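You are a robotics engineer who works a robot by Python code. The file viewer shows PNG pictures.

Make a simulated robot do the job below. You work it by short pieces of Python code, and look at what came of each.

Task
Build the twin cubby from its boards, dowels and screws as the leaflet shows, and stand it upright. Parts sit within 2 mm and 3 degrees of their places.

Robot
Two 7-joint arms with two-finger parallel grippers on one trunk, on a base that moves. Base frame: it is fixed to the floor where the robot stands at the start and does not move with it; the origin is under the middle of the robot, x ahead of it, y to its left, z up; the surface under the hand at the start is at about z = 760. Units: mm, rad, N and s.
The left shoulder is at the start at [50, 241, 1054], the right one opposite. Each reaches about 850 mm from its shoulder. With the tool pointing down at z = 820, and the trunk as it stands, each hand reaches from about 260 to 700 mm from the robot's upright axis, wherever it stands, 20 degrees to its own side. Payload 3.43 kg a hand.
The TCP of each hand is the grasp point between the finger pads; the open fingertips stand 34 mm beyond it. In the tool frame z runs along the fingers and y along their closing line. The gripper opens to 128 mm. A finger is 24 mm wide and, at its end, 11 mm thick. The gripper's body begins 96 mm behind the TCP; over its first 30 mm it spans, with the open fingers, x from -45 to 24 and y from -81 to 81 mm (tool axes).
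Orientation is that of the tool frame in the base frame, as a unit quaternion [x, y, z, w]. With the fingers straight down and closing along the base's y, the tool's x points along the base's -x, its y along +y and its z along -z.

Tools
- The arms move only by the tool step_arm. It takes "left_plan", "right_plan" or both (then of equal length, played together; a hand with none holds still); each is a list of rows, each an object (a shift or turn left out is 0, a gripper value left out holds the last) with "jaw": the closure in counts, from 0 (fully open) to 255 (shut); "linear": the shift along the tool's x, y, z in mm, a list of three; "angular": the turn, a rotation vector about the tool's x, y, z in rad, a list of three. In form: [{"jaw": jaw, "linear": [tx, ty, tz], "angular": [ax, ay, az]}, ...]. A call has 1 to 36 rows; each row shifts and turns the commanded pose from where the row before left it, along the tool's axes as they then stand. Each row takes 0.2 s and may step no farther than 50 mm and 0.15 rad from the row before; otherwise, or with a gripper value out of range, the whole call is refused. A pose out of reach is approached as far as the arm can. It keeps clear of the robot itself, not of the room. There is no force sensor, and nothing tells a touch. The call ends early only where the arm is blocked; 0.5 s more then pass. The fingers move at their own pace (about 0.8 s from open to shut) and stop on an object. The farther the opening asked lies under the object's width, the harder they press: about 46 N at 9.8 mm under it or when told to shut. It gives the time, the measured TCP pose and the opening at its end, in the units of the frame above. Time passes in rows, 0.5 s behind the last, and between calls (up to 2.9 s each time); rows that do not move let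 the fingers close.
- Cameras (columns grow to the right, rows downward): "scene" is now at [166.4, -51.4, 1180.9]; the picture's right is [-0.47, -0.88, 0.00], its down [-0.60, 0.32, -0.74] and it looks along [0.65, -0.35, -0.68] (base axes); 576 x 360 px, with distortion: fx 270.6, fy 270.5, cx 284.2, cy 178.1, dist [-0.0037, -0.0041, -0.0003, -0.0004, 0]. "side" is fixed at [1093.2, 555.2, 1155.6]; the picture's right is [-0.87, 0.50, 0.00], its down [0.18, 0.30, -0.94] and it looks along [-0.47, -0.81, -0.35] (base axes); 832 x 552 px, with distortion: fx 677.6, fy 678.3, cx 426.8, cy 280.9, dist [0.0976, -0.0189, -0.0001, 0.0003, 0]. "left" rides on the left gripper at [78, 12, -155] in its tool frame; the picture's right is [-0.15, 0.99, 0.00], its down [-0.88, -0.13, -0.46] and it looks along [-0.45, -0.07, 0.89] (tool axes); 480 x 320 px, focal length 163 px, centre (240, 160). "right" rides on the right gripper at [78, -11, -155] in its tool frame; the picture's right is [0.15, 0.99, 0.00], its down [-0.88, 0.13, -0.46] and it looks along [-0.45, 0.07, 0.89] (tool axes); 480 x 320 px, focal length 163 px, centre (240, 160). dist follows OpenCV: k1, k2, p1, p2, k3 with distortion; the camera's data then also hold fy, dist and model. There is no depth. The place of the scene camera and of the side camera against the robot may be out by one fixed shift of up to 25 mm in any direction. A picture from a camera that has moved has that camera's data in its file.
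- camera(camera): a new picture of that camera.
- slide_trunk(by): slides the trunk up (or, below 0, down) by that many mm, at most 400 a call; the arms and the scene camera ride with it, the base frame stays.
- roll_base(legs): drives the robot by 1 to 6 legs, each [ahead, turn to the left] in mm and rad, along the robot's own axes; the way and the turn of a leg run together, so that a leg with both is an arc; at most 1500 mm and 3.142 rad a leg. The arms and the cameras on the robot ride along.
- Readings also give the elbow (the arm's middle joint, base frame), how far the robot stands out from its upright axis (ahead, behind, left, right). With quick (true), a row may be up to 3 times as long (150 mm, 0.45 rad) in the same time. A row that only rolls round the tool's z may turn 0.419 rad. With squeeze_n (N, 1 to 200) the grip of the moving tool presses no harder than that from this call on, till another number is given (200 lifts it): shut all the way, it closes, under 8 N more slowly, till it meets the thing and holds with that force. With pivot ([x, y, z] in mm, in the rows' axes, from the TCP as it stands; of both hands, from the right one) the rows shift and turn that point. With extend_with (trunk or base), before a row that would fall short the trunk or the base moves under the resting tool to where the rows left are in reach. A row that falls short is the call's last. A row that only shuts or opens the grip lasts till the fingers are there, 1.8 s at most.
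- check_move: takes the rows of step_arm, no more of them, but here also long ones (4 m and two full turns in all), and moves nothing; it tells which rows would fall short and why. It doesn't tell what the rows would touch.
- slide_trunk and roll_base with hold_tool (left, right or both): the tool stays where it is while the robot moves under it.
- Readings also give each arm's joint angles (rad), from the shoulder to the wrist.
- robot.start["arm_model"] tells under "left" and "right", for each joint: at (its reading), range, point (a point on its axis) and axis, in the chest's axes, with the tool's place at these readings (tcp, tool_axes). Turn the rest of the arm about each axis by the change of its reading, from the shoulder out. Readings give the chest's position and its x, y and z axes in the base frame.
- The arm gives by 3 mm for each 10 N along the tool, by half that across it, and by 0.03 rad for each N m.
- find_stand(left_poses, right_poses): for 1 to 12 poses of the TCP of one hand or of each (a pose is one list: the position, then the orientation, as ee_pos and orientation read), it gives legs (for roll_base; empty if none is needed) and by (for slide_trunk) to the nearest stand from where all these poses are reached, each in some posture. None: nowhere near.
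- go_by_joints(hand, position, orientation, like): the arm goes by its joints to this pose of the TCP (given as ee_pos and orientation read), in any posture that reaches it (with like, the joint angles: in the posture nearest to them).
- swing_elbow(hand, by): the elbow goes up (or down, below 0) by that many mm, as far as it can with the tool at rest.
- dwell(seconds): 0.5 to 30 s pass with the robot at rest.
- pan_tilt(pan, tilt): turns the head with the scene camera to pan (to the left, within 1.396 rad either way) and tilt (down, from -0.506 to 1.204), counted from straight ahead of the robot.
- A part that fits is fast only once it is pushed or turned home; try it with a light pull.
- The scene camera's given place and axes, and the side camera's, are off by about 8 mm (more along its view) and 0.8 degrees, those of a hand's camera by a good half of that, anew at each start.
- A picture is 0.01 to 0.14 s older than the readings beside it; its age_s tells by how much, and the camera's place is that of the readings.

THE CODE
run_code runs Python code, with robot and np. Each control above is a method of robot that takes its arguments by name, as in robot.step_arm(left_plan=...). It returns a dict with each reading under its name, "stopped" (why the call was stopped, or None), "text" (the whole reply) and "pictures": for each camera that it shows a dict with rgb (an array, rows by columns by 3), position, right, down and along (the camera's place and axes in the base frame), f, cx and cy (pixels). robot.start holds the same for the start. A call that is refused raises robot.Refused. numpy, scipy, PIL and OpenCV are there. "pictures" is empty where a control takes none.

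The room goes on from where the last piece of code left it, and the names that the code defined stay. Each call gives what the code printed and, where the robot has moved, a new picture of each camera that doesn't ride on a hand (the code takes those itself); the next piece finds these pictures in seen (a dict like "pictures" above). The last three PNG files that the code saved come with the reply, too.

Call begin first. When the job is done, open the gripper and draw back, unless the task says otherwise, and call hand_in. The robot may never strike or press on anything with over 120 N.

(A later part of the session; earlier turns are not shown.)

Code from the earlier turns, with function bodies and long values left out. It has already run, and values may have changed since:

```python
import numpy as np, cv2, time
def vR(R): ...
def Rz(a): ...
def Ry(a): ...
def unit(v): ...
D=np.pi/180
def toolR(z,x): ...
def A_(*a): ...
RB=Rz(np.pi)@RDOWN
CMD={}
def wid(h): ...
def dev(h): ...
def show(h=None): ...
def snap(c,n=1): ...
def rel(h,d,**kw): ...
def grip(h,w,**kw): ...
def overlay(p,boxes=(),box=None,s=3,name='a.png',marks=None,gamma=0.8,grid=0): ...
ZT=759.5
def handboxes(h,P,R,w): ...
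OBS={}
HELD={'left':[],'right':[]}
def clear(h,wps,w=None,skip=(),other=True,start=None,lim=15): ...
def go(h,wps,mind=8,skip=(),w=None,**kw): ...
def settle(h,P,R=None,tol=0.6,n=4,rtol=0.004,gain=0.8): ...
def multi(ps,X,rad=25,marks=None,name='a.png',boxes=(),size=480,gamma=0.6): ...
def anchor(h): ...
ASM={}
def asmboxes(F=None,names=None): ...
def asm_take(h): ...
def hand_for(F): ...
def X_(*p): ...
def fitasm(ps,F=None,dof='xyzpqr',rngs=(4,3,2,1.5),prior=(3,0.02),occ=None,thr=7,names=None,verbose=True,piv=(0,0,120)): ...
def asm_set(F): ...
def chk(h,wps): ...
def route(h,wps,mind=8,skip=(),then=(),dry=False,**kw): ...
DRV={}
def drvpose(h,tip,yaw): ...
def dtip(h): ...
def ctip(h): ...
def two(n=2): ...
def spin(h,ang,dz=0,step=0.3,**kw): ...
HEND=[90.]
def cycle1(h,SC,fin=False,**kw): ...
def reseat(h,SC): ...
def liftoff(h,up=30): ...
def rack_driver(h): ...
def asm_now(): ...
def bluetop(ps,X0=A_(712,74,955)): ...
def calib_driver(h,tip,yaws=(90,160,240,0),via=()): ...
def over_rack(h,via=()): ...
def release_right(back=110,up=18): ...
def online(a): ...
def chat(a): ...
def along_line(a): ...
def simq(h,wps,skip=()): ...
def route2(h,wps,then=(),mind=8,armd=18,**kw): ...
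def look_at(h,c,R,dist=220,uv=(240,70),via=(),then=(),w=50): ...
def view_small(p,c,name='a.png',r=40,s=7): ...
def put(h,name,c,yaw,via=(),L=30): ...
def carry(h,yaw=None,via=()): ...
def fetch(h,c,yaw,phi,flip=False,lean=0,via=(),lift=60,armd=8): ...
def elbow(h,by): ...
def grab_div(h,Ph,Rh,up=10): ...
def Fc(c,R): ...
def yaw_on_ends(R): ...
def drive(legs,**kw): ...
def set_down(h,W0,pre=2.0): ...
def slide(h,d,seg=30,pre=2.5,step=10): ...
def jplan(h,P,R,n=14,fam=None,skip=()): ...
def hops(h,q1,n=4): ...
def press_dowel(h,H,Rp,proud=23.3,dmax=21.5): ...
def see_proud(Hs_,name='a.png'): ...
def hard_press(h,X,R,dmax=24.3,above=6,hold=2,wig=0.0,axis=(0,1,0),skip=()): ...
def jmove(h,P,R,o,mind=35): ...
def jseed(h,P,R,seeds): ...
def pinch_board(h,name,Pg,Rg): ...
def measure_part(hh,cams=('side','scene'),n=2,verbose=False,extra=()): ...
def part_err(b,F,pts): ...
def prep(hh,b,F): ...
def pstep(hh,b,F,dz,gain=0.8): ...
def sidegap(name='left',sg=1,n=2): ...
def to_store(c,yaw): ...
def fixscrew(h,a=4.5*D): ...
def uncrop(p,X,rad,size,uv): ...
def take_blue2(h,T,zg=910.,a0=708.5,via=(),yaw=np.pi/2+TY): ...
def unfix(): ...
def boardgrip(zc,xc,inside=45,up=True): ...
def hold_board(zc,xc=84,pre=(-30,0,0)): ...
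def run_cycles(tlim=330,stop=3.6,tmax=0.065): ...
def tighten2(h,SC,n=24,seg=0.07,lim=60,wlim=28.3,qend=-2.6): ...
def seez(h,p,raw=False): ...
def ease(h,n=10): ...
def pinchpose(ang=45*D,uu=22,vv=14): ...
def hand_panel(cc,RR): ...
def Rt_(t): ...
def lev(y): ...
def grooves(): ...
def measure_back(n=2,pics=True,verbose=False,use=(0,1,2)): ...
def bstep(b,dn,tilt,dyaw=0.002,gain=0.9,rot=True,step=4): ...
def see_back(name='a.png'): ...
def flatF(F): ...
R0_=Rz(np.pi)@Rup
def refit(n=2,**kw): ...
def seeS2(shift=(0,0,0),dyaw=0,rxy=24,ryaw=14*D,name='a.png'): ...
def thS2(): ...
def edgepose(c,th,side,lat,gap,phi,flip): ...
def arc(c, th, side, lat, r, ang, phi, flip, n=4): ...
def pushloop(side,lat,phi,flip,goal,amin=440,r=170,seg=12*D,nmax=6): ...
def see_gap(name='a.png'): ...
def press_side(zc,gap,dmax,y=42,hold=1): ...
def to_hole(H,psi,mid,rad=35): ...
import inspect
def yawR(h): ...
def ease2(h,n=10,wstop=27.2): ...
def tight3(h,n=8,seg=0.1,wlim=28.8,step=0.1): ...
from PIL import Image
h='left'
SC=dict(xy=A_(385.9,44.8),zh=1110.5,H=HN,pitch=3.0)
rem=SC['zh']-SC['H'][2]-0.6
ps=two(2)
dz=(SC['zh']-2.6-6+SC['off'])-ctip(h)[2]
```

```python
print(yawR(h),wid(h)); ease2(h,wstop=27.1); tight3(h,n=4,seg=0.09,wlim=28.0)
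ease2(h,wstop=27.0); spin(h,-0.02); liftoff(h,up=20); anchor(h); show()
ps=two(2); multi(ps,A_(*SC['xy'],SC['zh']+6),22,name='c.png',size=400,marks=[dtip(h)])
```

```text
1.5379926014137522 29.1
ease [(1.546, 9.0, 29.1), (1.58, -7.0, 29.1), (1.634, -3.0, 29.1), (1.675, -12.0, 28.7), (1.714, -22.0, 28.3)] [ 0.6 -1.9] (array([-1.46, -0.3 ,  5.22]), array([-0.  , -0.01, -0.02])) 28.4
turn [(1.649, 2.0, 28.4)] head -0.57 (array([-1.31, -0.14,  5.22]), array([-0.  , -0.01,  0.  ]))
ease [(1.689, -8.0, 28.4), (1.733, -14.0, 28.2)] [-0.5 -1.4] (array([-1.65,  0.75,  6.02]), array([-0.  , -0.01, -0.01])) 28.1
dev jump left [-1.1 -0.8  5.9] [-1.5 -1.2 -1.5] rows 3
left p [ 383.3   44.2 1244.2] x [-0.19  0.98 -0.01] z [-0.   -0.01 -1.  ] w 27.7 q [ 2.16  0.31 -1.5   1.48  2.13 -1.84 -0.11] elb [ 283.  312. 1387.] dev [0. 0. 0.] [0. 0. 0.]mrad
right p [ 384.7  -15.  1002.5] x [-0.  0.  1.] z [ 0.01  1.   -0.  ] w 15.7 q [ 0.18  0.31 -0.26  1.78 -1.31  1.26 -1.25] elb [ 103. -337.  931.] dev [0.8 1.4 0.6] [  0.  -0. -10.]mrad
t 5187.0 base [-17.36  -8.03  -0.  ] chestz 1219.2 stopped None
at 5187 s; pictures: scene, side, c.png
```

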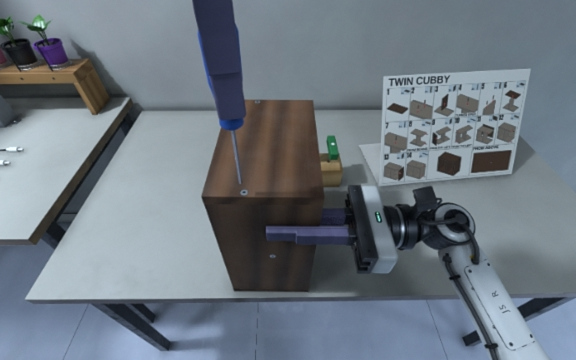

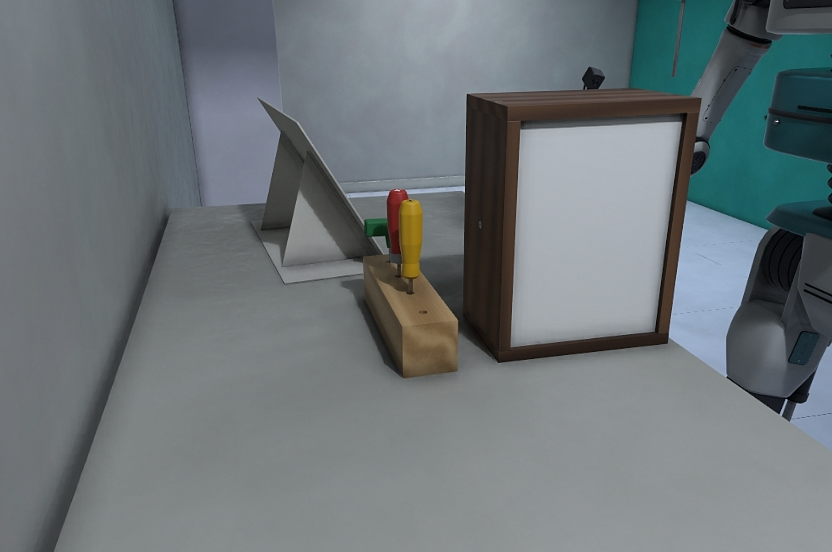

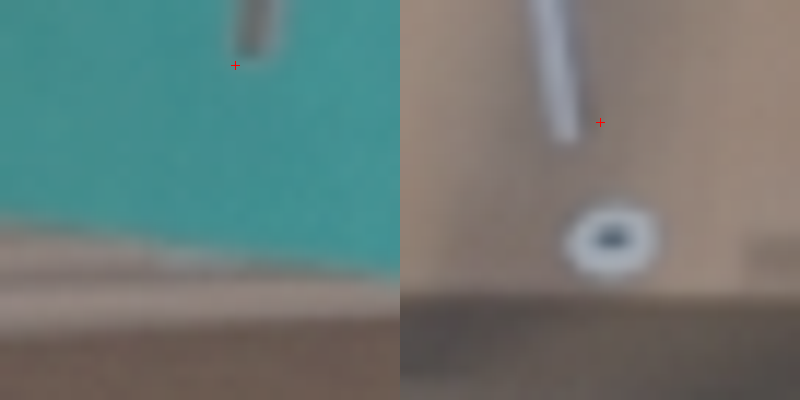

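```python
DRV[h]=(A_(5.5,0.5,144.0),unit(A_(0.02,0,1.)))
DP=calib_driver(h,A_(400,60,1097),yaws=(100,210,-10))
s_=seez(h,DP[-1][1],raw=True); print(s_,HEND)
if np.isfinite(s_): DRV[h]=(DRV[h][0]-DRV[h][1]*(s_-HEND[0]),DRV[h][1])
print(DRV); anchor(h)
P,R=drvpose(h,A_(430,70,1125),90*D); go(h,[(CMD[h][0]+[0,0,20],None),(P,R)],mind=5); anchor(h)
release_right(back=135,up=0); show(); ps=refit()
```

```text
driver [ 4.2   0.68  2.64  1.17  0.35 -0.83] res 0.38 [[-0.3, -0.0, 0.7, 0.8, -0.3, -0.7, -0.1, 0.8], [-0.4, -0.7, -0.6, 0.1, -0.5, -0.2, 0.0, -0.2], [-0.0, 0.0, 0.1, 0.5, -0.3, 1.1, 0.8, 0.5]]
(array([  4.2 ,   0.68, 144.  ]), array([0.03, 0.01, 1.  ]))
nan [86.28650438785553]
{'left': (array([  4.2 ,   0.68, 144.  ]), array([0.03, 0.01, 1.  ]))}
left p [ 430.9   70.4 1267.1] x [ 0.01  1.   -0.03] z [-0.01 -0.03 -1.  ] w 27.6 q [ 2.4   0.27 -1.92  1.25  2.37 -1.73 -0.66] elb [ 245.  299. 1440.] dev [ 0.4  0.  -0.5] [0. 0. 0.]mrad
right p [ 384.8 -151.8 1004.5] x [0. 0. 1.] z [ 0.01  1.   -0.  ] w 49.9 q [ 0.14  0.51 -0.02  1.68 -1.07  1.5  -1.34] elb [  85. -395.  951.] dev [0. 0. 0.] [0. 0. 0.]mrad
t 5206.0 base [-17.36  -8.03  -0.  ] chestz 1218.4 stopped None
fitasm n [391, 304] med 0.10 inl 0.99 dx [ 0.2  0.2 -0.7]
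centre [496.3  19.1 919.5] yaw -0.46
at 5206 s; pictures: scene, side
```

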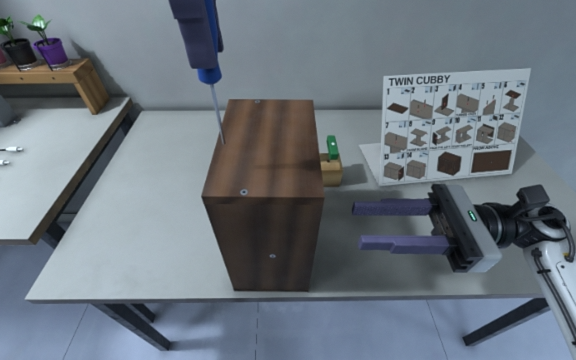

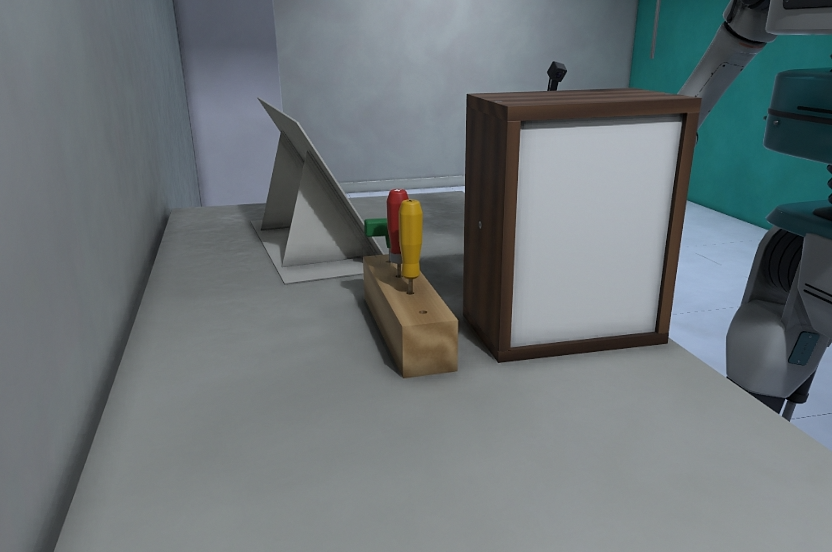

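```python
drive([[190,0]]); anchor('left'); anchor('right'); show()
ps=refit()
DP=calib_driver(h,A_(622,60,1094),yaws=(90,200,0))
s_=seez(h,DP[-1][1],raw=True); print(s_,HEND)
if np.isfinite(s_): DRV[h]=(DRV[h][0]-DRV[h][1]*(s_-HEND[0]-1.0),DRV[h][1])
print(DRV)
```

```text
base [167.84  -5.26  -0.01] 
left p [ 619.    65.9 1268.3] x [ 0.01  1.   -0.03] z [-0.01 -0.03 -1.  ] w 27.6 q [ 2.4   0.27 -1.92  1.25  2.37 -1.73 -0.66] elb [ 434.  298. 1439.] dev [0. 0. 0.] [0. 0. 0.]mrad
right p [ 572.2 -153.9 1003.6] x [0. 0. 1.] z [ 0.01  1.   -0.  ] w 49.9 q [ 0.14  0.51 -0.02  1.68 -1.06  1.5  -1.34] elb [ 274. -399.  955.] dev [0. 0. 0.] [0. 0. 0.]mrad
t 5207.8 base [167.84  -5.26  -0.01] chestz 1218.6 stopped None
fitasm n [379, 149] med 0.11 inl 0.99 dx [-0.1 -0.1 -0. ]
centre [496.2  19.  919.5] yaw -0.46
driver [ 4.84  0.26  2.63  0.22 -0.03  0.06] res 0.08 [[0.0, 0.1, -0.0, 0.1, 0.2, 0.1, -0.1, -0.1], [0.0, 0.1, -0.0, -0.1, 0.2, -0.0, -0.1, -0.2], [-0.1, -0.1, 0.1, 0.0, 0.1, 0.0, 0.0, -0.1]]
(array([  4.84,   0.26, 144.  ]), array([0.03, 0.  , 1.  ]))
85.3871865272522 [86.28650438785553]
{'left': (array([  4.89,   0.26, 145.9 ]), array([0.03, 0.  , 1.  ]))}
at 5221 s; pictures: scene, side
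```

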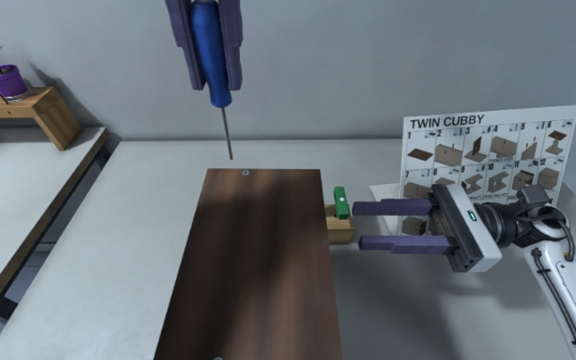

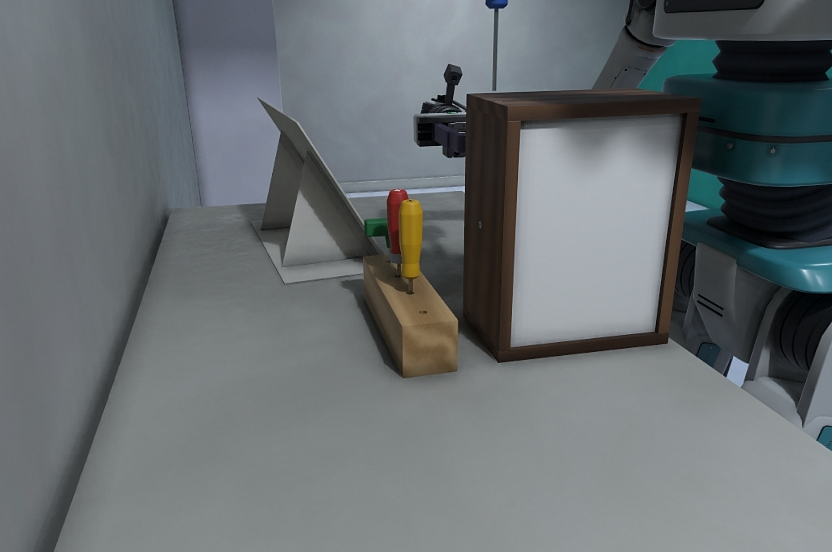

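```python
anchor(h); HELD[h]=[(A_(1,0,5),np.eye(3),A_(15,13,50)),(A_(4,0,100),np.eye(3),A_(4,4,46))]
rel(h,(0,0,25)); anchor(h)
over_rack(h,via=[(A_(640,130,1265),Rz(30*D)@RB),(A_(660,200,1250),Rz(70*D)@RB),(A_(690,220,1150),Rz(90*D)@RB)]); show()
```

```text
[ 0.68 -0.12 11.52]
left p [710.   70.5 987.2] x [-0.01  1.   -0.03] z [-0.   -0.03 -1.  ] w 27.7 q [ 1.9   0.24 -2.1   1.27  2.05 -1.24 -0.68] elb [ 515.  292. 1308.] dev [0. 0. 0.] [0. 0. 0.]mrad
right p [ 572.4 -154.  1003.8] x [0. 0. 1.] z [ 0.01  1.   -0.  ] w 49.9 q [ 0.14  0.51 -0.02  1.68 -1.06  1.5  -1.34] elb [ 272. -399.  952.] dev [ 0.1 -0.1  0.2] [0. 0. 0.]mrad
t 5229.1 base [168.38  -5.32  -0.01] chestz 1217.9 stopped None
at 5229 s; pictures: scene, side, a.png
```

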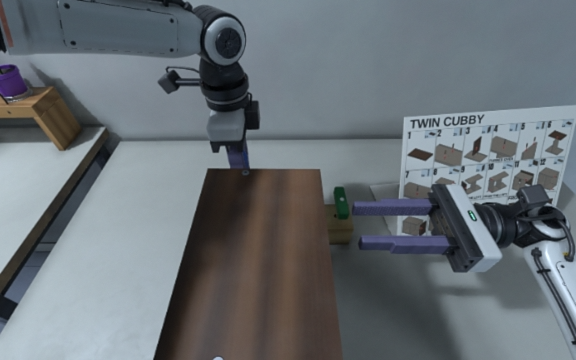

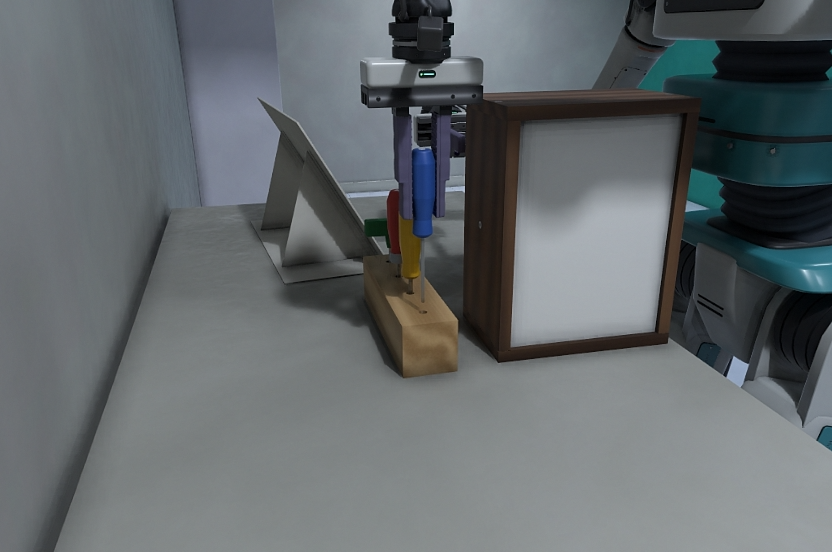

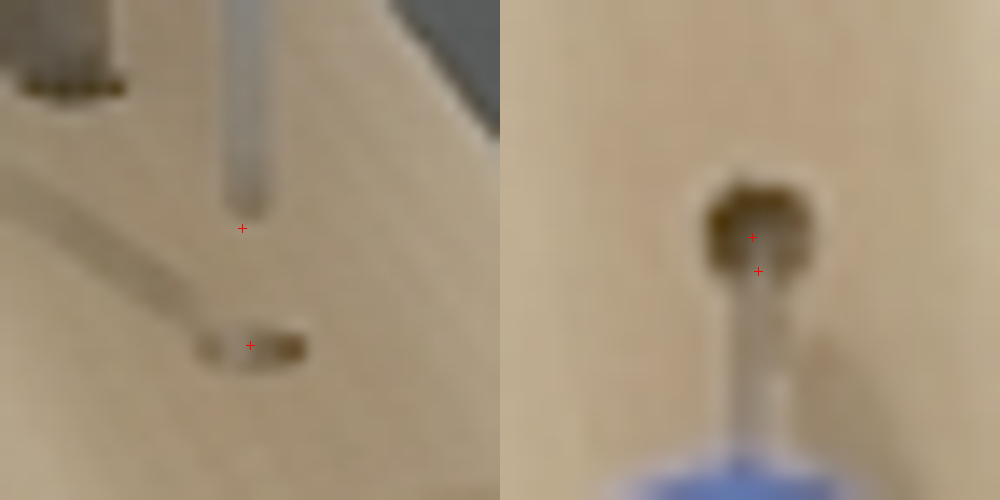

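```python
rack_driver(h)
ps=[snap('side',2),snap(h,2)]; T=bluetop(ps); print(T)
route(h,[(A_(709,90,1130),Rz(90*D)@RB),(A_(690,220,1190),Rz(90*D)@RB),(A_(615,330,1200),Rz(90*D)@RB)],mind=6); anchor(h); show()
```

```text
tip z 764.0236783443498
(array([715.74,  80.93, 955.36]), [array([-0.21, -0.01]), array([-0.19, -0.02])])
left p [ 614.2  331.7 1202.4] x [ 0.  1. -0.] z [ 0.01 -0.   -1.  ] w 56.8 q [ 2.45  0.93 -2.09  1.57  2.06 -1.78 -1.  ] elb [ 360.  474. 1366.] dev [0. 0. 0.] [0. 0. 0.]mrad
right p [ 572.5 -154.1 1003.6] x [0. 0. 1.] z [ 0.01  1.   -0.  ] w 49.9 q [ 0.14  0.51 -0.02  1.68 -1.06  1.5  -1.34] elb [ 272. -399.  954.] dev [ 0.2 -0.1  0. ] [0. 0. 0.]mrad
t 5240.7 base [168.35  -5.22  -0.01] chestz 1219.2 stopped None
at 5241 s; pictures: scene, side
```

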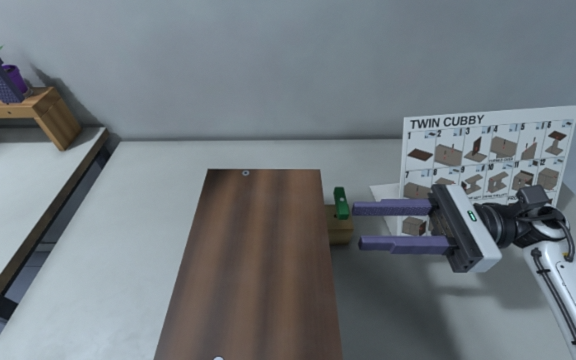

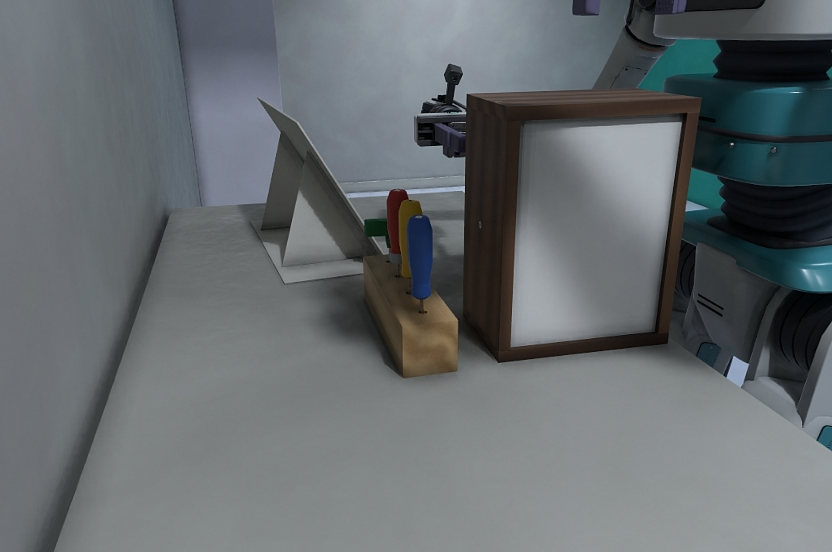

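```python
drive([[-178,0]]); anchor('left'); anchor('right'); show()
ps=refit()
import os
print(sorted([(os.path.getmtime(f),f) for f in os.listdir('.') if f.endswith('.png')])[:40], os.getcwd())
```

```text
base [-3.15 -3.51 -0.01] 
left p [ 438.4  333.2 1202.1] x [-0.  1. -0.] z [-0. -0. -1.] w 56.8 q [ 2.44  0.92 -2.09  1.56  2.06 -1.79 -1.01] elb [ 184.  473. 1368.] dev [0. 0. 0.] [0. 0. 0.]mrad
right p [ 397.5 -152.1 1005. ] x [0. 0. 1.] z [ 0.01  1.   -0.  ] w 49.9 q [ 0.14  0.51 -0.02  1.68 -1.06  1.5  -1.34] elb [ 102. -396.  955.] dev [0. 0. 0.] [0. 0. 0.]mrad
t 5242.5 base [-3.15 -3.51 -0.01] chestz 1219.2 stopped None
fitasm n [413, 324] med 0.10 inl 1.00 dx [0.1 0.  0. ]
centre [496.3  19.  919.5] yaw -0.45
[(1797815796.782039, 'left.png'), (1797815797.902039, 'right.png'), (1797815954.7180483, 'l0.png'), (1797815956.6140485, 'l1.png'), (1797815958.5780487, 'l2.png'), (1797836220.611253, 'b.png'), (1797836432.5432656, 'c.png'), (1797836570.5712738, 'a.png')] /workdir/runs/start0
at 5242 s; pictures: scene, side
```

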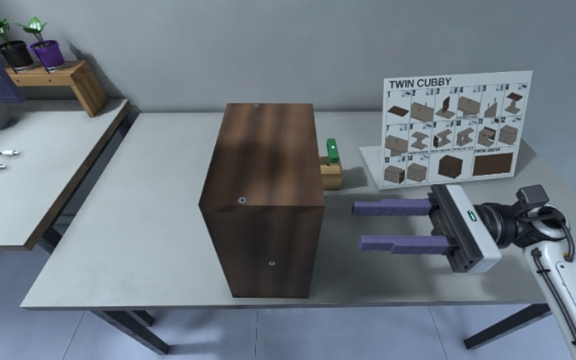

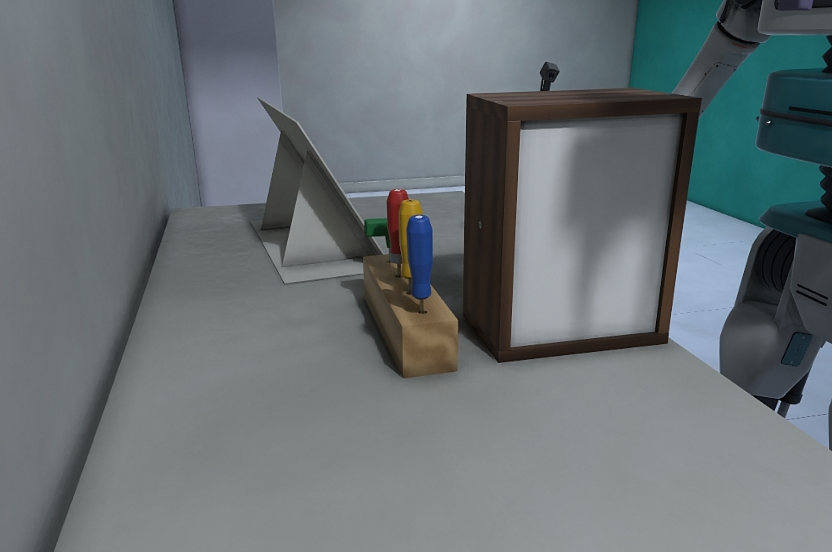

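View /workdir/runs/start0/l0.png

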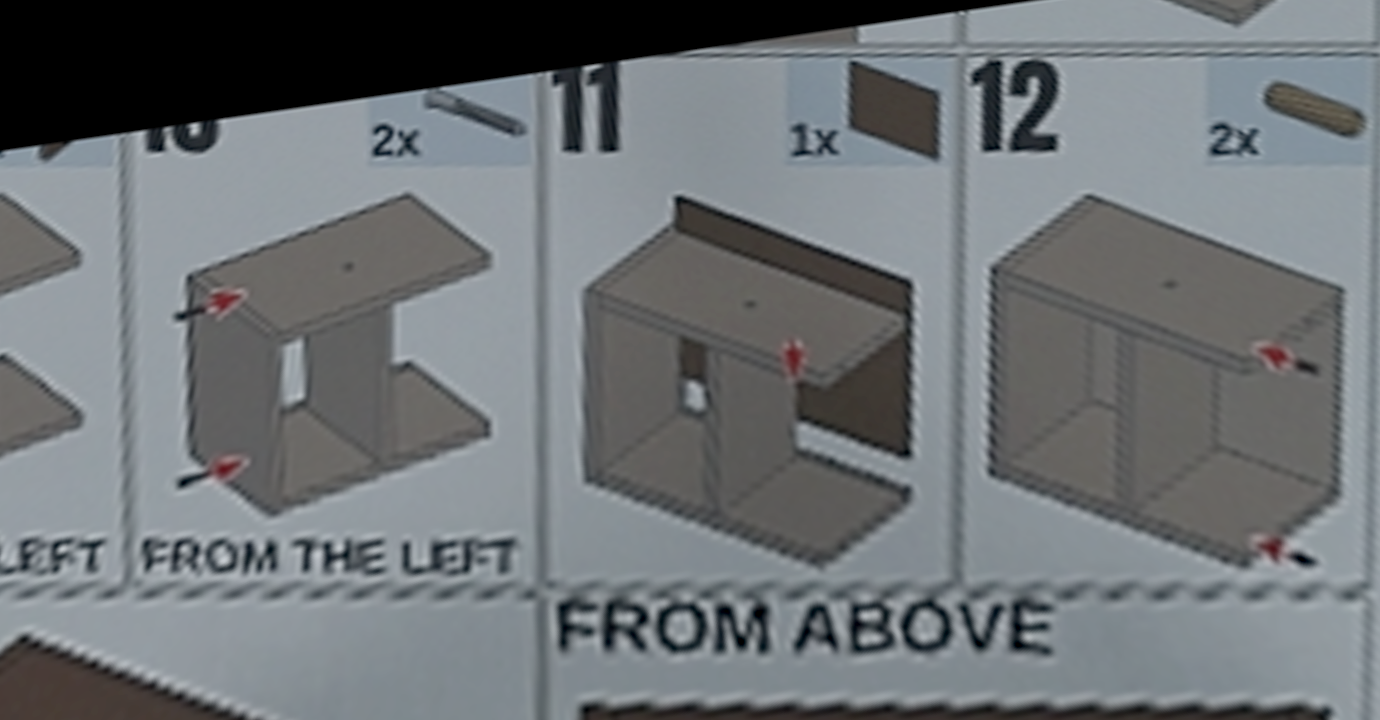

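View /workdir/runs/start0/l1.png

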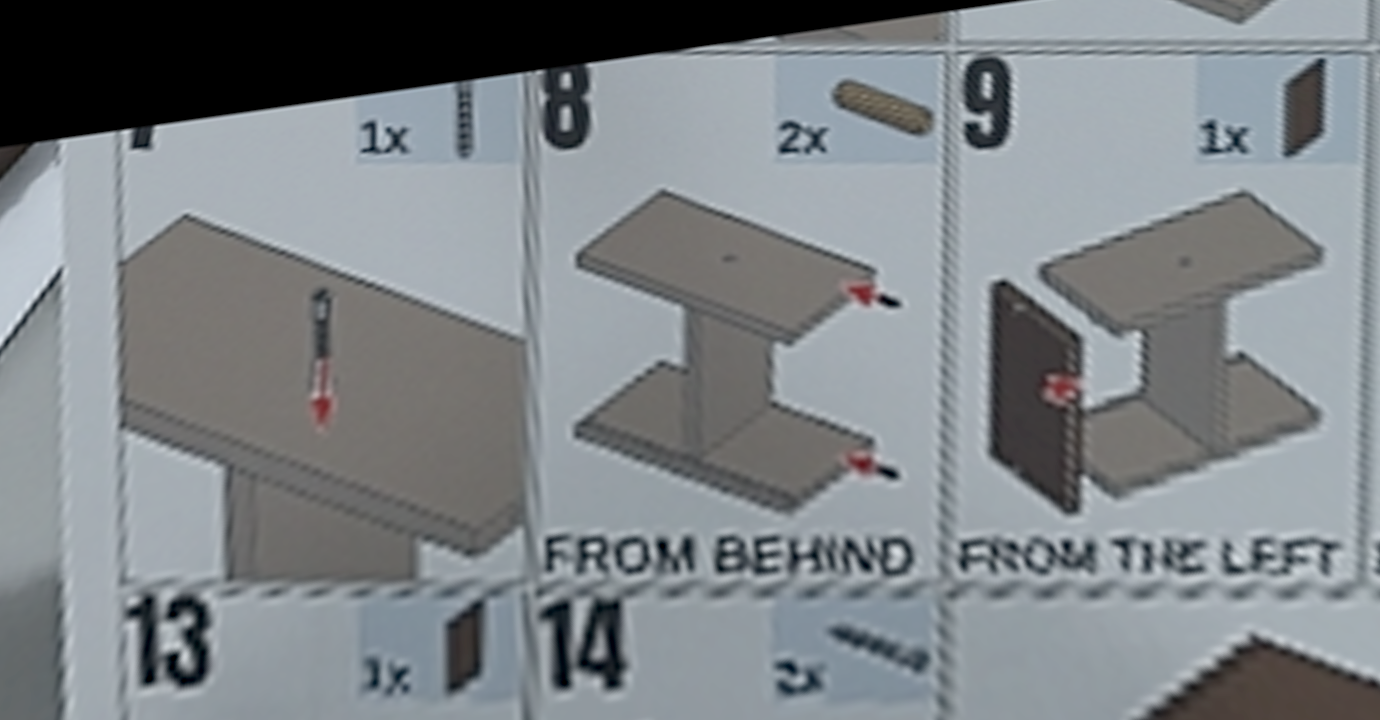

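View /workdir/runs/start0/l2.png

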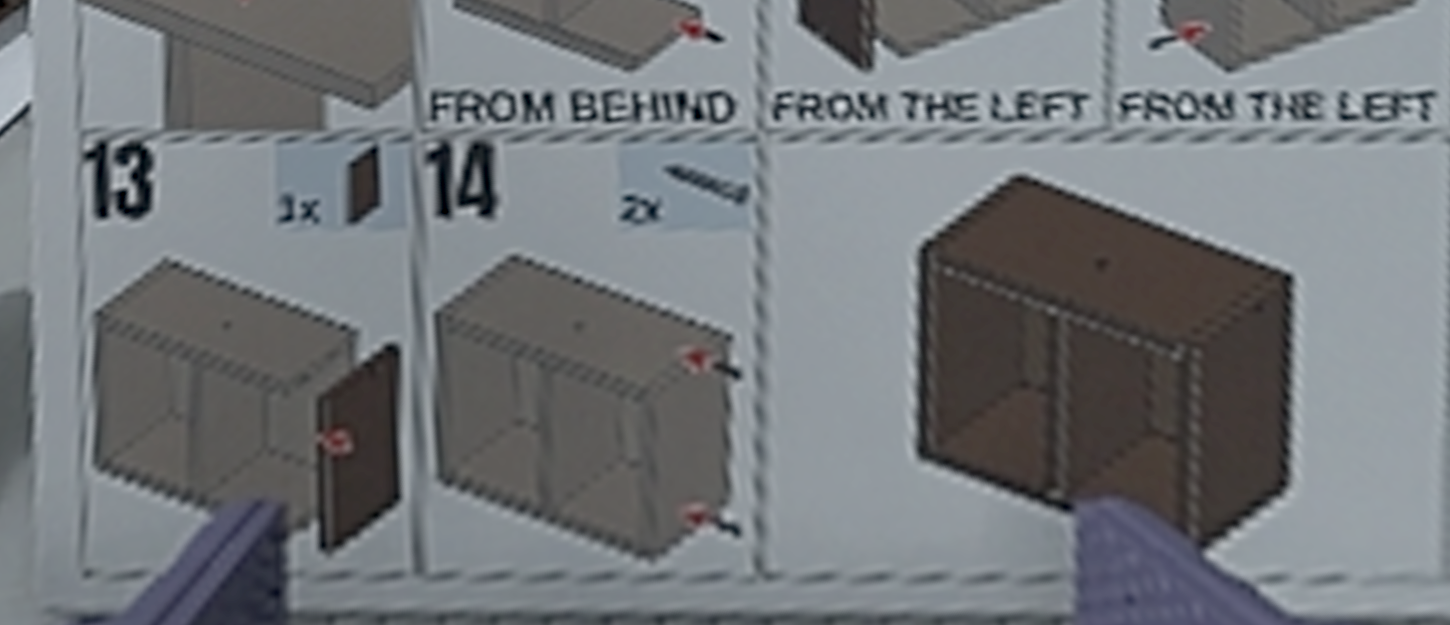

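```python
h='right'; c,Rc=ASM['F']; print(Rc.round(2), X_(0,0,120), X_(0,0,0))
Pg=X_(0,5,120)
print([ (j['range']) for j in robot.start['arm_model']['right']['joints']] if 'joints' in robot.start['arm_model']['right'] else robot.start['arm_model']['right'].keys())
for s in (1,-1):
    Rh=toolR(-Rc[:,1],-s*Rc[:,2]); print(s,Rh.round(2))
    wps=[(Pg-Rh[:,2]*150,Rh),(Pg,Rh),(Pg+[0,0,30],Rh),(A_(440,14,985),Rh),(A_(440,14,985),Ry(np.pi/2)@Rh),(A_(440,14,880),Ry(np.pi/2)@Rh)]
    try: print(chk(h,wps))
    except Exception as e: print('chk',e)
    try: print(simq(h,wps))
    except Exception as e: print('simq',e)
```

```text
[[ 0.   -0.01 -1.  ]
 [-0.   -1.    0.01]
 [-1.    0.   -0.  ]] [496.31  19.04 919.5 ] [616.31  18.1  919.5 ]
dict_keys(['at', 'range', 'point', 'axis', 'slides', 'tcp', 'tool_axes'])
1 [[ 1.    0.    0.01]
 [-0.01 -0.    1.  ]
 [ 0.   -1.   -0.  ]]
every row is in reach
(56, 'wrist', 'asm_div')
-1 [[-1.   -0.    0.01]
 [ 0.01  0.    1.  ]
 [-0.    1.   -0.  ]]
right hand would fall short: row 12 (row 12: joint 7 at its end (1 is at the shoulder); short by 10.0 mm and 0.122 rad; another posture of the arm reaches the last pose; with extend_with the robot looks for a place from which the rows are in reach)
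(56, 'wrist', 'asm_div')
at 5242 s; pictures: scene, side
```

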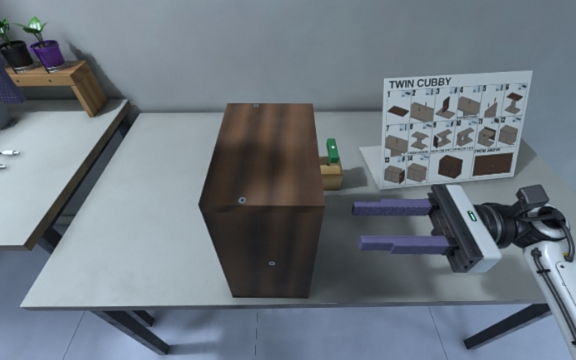

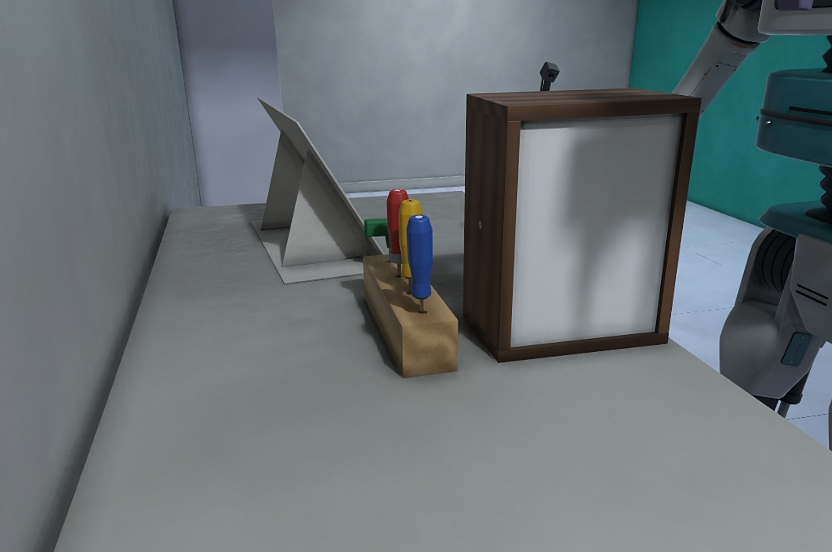

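```python
Rh=toolR(-Rc[:,1],-Rc[:,2])
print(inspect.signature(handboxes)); 
try:
    for b in handboxes(h,16): print(b[0],b[2])
except Exception as e: print(e)
skip=[k for k in OBS if k.startswith('asm_')]
R1=Ry(np.pi/2)@Rh
pre=[(Pg-Rh[:,2]*150,Rh),(Pg,Rh),(Pg+[0,0,30],Rh),(A_(440,14,985),Rh),(A_(440,14,985),R1)]
A=pre+[(A_(440,14,930),R1),(A_(450,230,930),R1),(A_(540,230,920),R1),(A_(540,230,879),R1),(A_(540,80,879),R1),(A_(540,60,1000),R1)]
R2=Rz(-np.pi/2)@R1
B=pre+[(A_(450,0,960),Rz(-np.pi/4)@R1),(A_(470,-20,940),R2),(A_(530,-20,920),R2),(A_(530,-20,879),R2),(A_(385,-20,879),R2)]
for nm,w in (('A',A),('B',B)):
    print(nm,chk(h,w)); print(simq(h,w,skip=skip)); print(clear(h,w,w=16,skip=skip,lim=60))
```

```text
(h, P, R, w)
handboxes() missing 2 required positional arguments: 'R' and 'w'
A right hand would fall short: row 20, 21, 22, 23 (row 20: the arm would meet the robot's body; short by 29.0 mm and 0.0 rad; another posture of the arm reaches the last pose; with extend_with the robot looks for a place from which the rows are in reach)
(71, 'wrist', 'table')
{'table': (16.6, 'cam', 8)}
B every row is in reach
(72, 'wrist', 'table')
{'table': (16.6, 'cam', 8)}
at 5242 s; pictures: scene, side
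```

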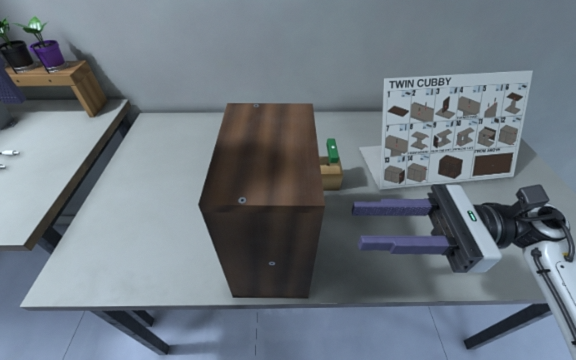

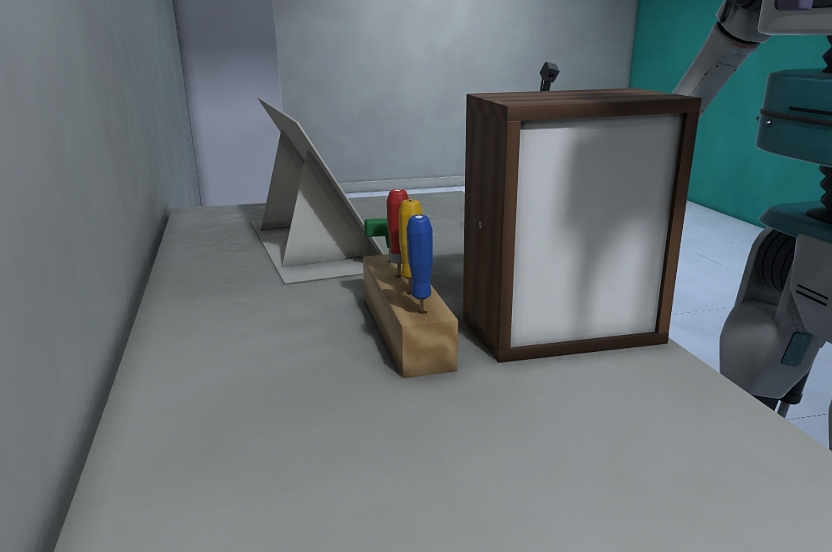

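```python
anchor(h); z=Rh[:,2]
route2(h,[(CMD[h][0]+[0,-20,0],None),(Pg-z*170,Rh)],then=[(Pg-z*140,Rh),(Pg,Rh)],mind=8)
go(h,[(Pg-z*140,Rh)],mind=6,step=20); settle(h,Pg-z*140,Rh,tol=1.0,n=3); anchor(h); show(h)
p=snap(h,2)
bx=asmboxes(); bx=bx if isinstance(bx,list) else list(bx.values())
overlay(p,boxes=bx,s=2,name='a.png',gamma=0.55)
Image.fromarray((255*(p['rgb']/255.)**0.55).astype(np.uint8)).resize((960,640),Image.BICUBIC).save('b.png')
```

```text
arm (56, 'wrist', 'asm_div') now (110, 'wrist', 'table') q [ 0.56  0.48 -0.42  0.93 -0.95  1.56 -0.19]
right p [ 495.7 -126.1  919.4] x [ 1.   -0.01 -0.  ] z [0.01 1.   0.  ] w 49.9 q [ 0.54  0.45 -0.43  0.99 -0.96  1.49 -0.16] elb [ 202. -375.  987.] dev [0. 0. 0.] [0. 0. 0.]mrad
at 5246 s; pictures: scene, side, a.png, b.png
```

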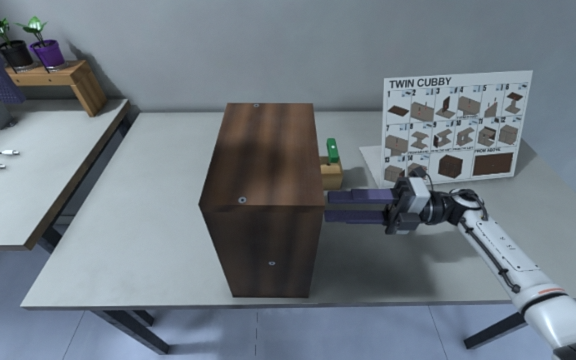

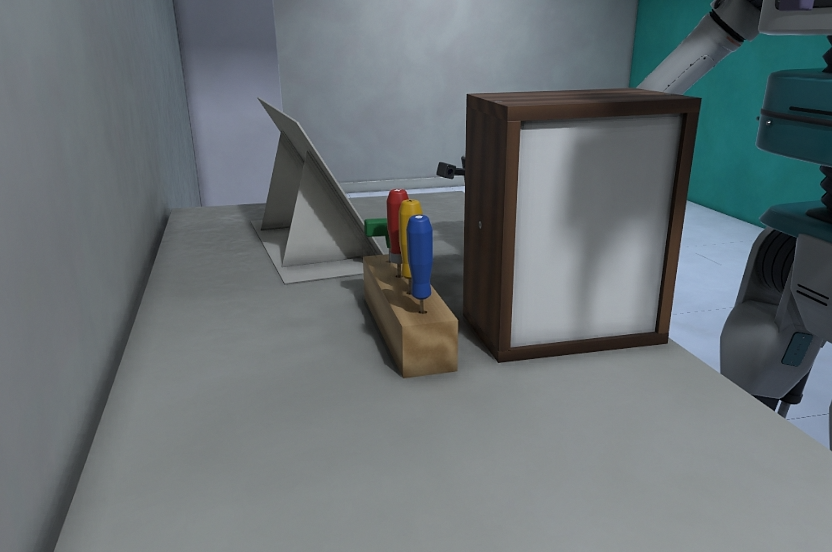

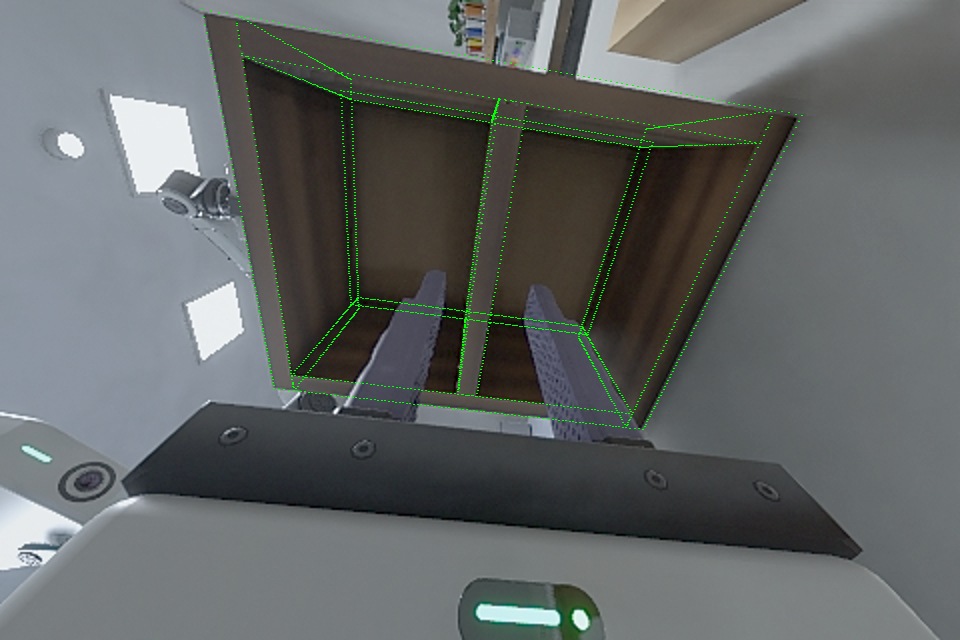

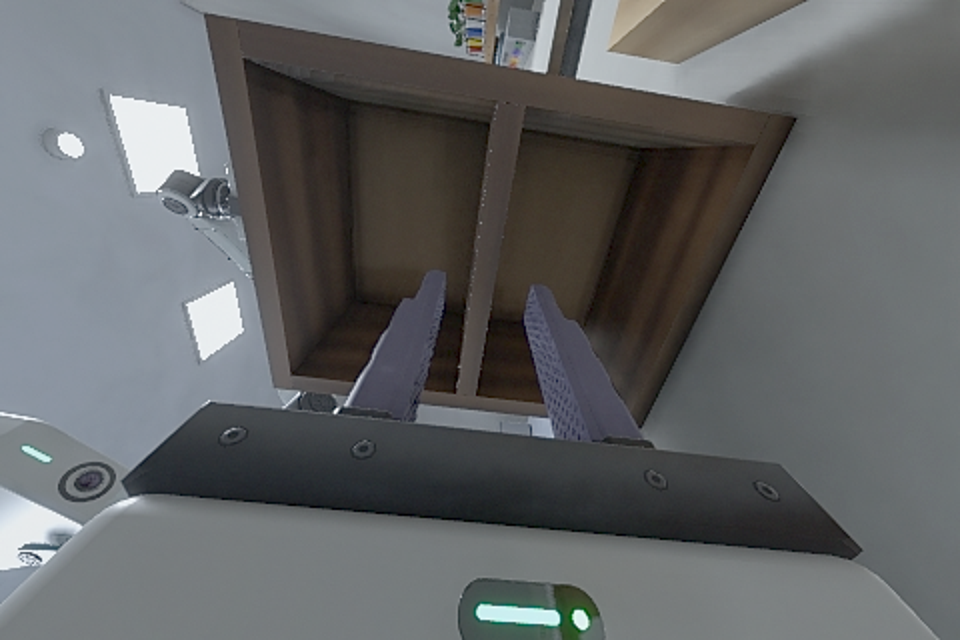

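```python
go(h,[(Pg,Rh)],mind=5,step=20); settle(h,Pg,Rh,tol=0.8); anchor(h)
w=grip(h,0); print('w',w,dev(h)); assert 14<w<17.5
ASM['rest']=True; asm_take(h); ASM['rest']=False; anchor(h)
rel(h,(0,0,32),step=8); show(h)
F0=asm_now(); ps=two(2); F=fitasm(ps,dof='xyzpqr'); print('rot err',(vR(F[1]@F0[1].T)/D).round(2)); asm_set(F); print(X_(0,0,120))
```

```text
w 15.9 (array([-0.78, -0.54,  0.9 ]), array([0., 0., 0.]))
right p [496.2  14.6 951.5] x [ 1.   -0.01 -0.01] z [ 0.01  1.   -0.01] w 15.9 q [ 0.54  0.28 -0.54  1.23 -1.11  1.19  0.03] elb [ 210. -325.  968.] dev [ 0.5  1.3 -0.4] [-11.   6.  -2.]mrad
fitasm n [391, 303] med 0.13 inl 0.98 dx [-0.5 -0.3  0.2 -0.4  0.1 -0.1]
rot err [-0.24  0.04 -0.03]
[496.33  19.99 951.2 ]
at 5252 s; pictures: scene, side
```

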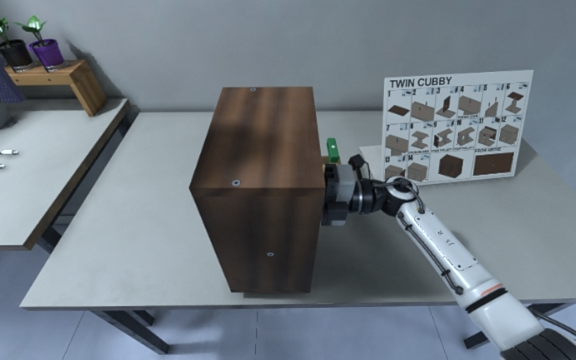

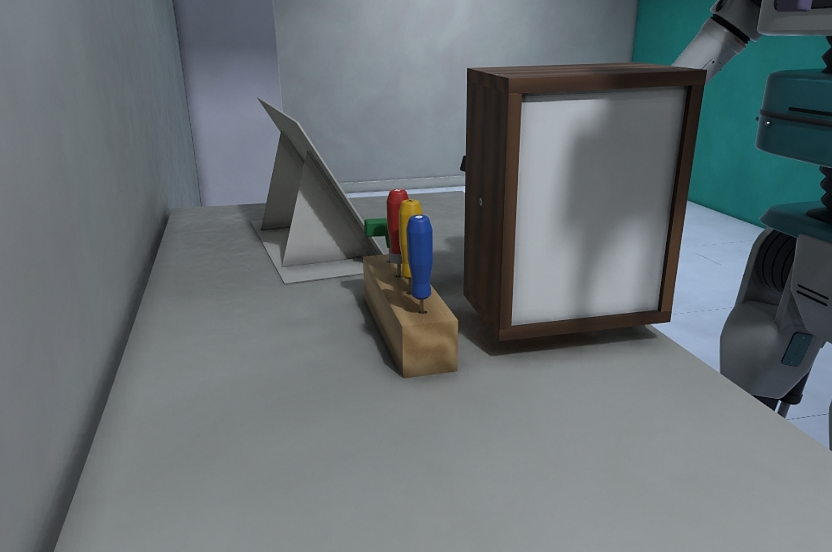

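```python
anchor(h); Rs=Ry(np.pi)@R0_; print((vR(Rs@asm_now()[1].T)/D).round(1))
wps=[hand_for(Fc((440,18,985),Rs))]+[hand_for(Fc((440,18,985),Ry(a*D)@Rs)) for a in (30,60,90)]+[hand_for(Fc((445,10,930),Ry(90*D)@Rs))]
print(chk(h,wps),clear(h,wps,lim=60),simq(h,wps))
go(h,wps,mind=15,step=18,ast=0.07); show(h)
F0=asm_now(); ps=two(1); F=fitasm(ps,dof='xyzpqr',rngs=(8,5,3,2,1.5)); print('rot err',(vR(F[1]@F0[1].T)/D).round(2)); asm_set(F); print(X_(0,0,120),F[1].round(3))
bx=asmboxes(); bx=bx if isinstance(bx,list) else list(bx.values())
overlay(ps[0],boxes=bx,box=(400,40,800,400),s=2,name='a.png')
```

```text
[ 0.9 -0.4  0.6]
every row is in reach {'table': (25.6, 'held', 2), 'yellow': (53.5, 'held', 2), 'red': (55.5, 'held', 2), 'blue': (50.5, 'held', 2)} (120, 'wrist', 'table')
right p [443.4   5.1 932.1] x [ 0.01  0.01 -1.  ] z [0.   1.   0.01] w 15.9 q [ 0.46  0.46 -0.73  1.39 -0.88  1.04  1.46] elb [ 180. -370.  971.] dev [-1.8  0.5  2. ] [ 6. -7.  1.]mrad
fitasm n [430, 332] med 0.12 inl 0.98 dx [ 0.8 -0.2 -2.5  0.  -0.  -0.6]
rot err [ 0.01 -0.   -0.37]
[443.94  10.24 929.58] [[-1.   -0.01 -0.01]
 [ 0.01 -1.   -0.01]
 [-0.01 -0.01  1.  ]]
at 5259 s; pictures: scene, side, a.png
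```

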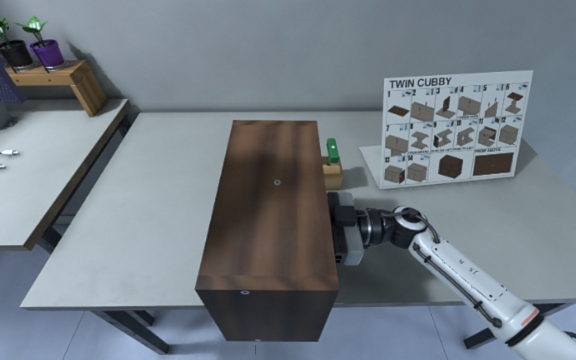

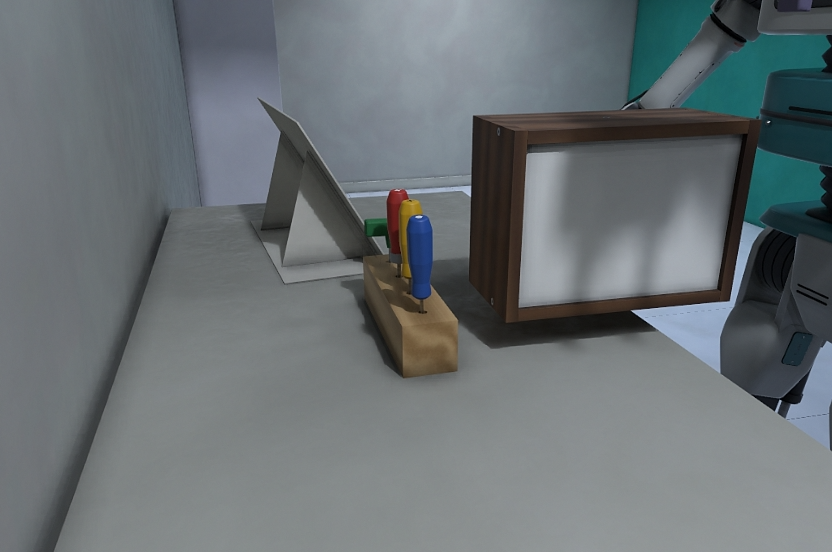

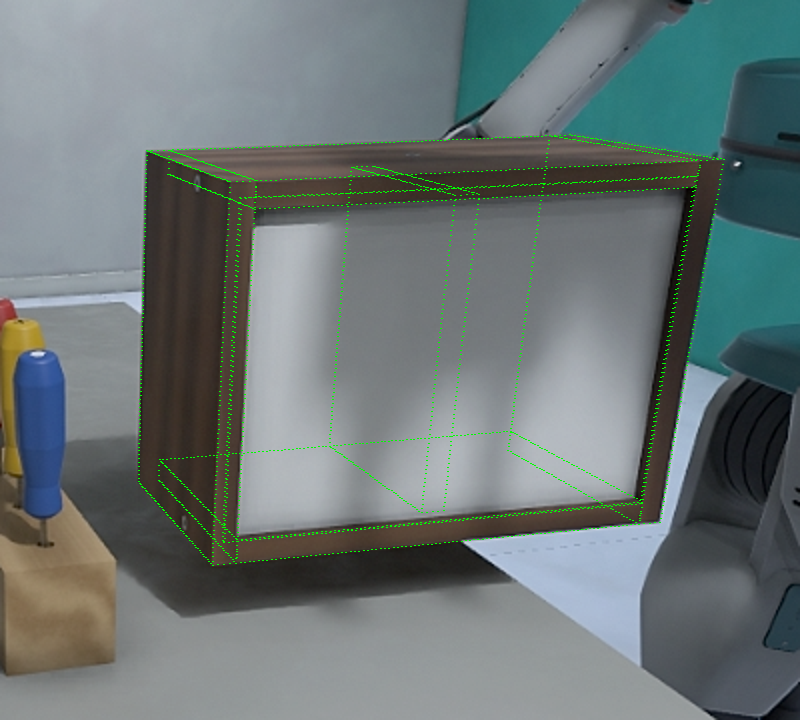

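```python
anchor(h); Ru=Ry(90*D)@Rs; Rf=Rz(-90*D)@Ru
wps=[hand_for(Fc((450,0,925),Rz(-30*D)@Ru)),hand_for(Fc((462,-15,922),Rz(-55*D)@Ru)),hand_for(Fc((500,-30,915),Rz(-80*D)@Ru)),hand_for(Fc((535,-40,ZT+120+16),Rf))]
fin=hand_for(Fc((535,-40,ZT+120),Rf))
r=chk(h,wps+[fin,(fin[0]-fin[1][:,2]*130,fin[1])]); print(r,clear(h,wps,lim=60),simq(h,wps+[fin]))
assert 'every row' in str(r)
go(h,wps,mind=10,step=18,ast=0.07); show(h)
F0=asm_now(); ps=two(1); F=fitasm(ps,dof='xyzpqr',rngs=(8,5,3,2,1.5)); print('rot err',(vR(F[1]@F0[1].T)/D).round(2)); asm_set(F); print(X_(0,0,120),(vR(F[1]@Rf.T)/D).round(2))
bx=asmboxes(); bx=bx if isinstance(bx,list) else list(bx.values())
overlay(ps[0],boxes=bx,box=(400,40,800,400),s=2,name='a.png')
```

```text
every row is in reach {'table': (16.0, 'held', 3), 'rack': (46.6, 'held', 1), 'green': (42.8, 'held', 2)} (73, 'wrist', 'table')
right p [528.7 -39.8 896.1] x [-0.01  0.01 -1.  ] z [ 1.    0.01 -0.01] w 15.9 q [ 0.06  0.06 -0.78  1.6  -1.44 -0.76  1.52] elb [  71. -248.  911.] dev [-1.2 -0.3 -2. ] [10. 14.  8.]mrad
fitasm n [387, 335] med 0.07 inl 0.98 dx [ 1.2  0.8  0.6  0.1 -0.   0.1]
rot err [ 0.05 -0.03  0.08]
[534.97 -39.44 894.02] [0.63 0.8  0.53]
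at 5265 s; pictures: scene, side, a.png
```

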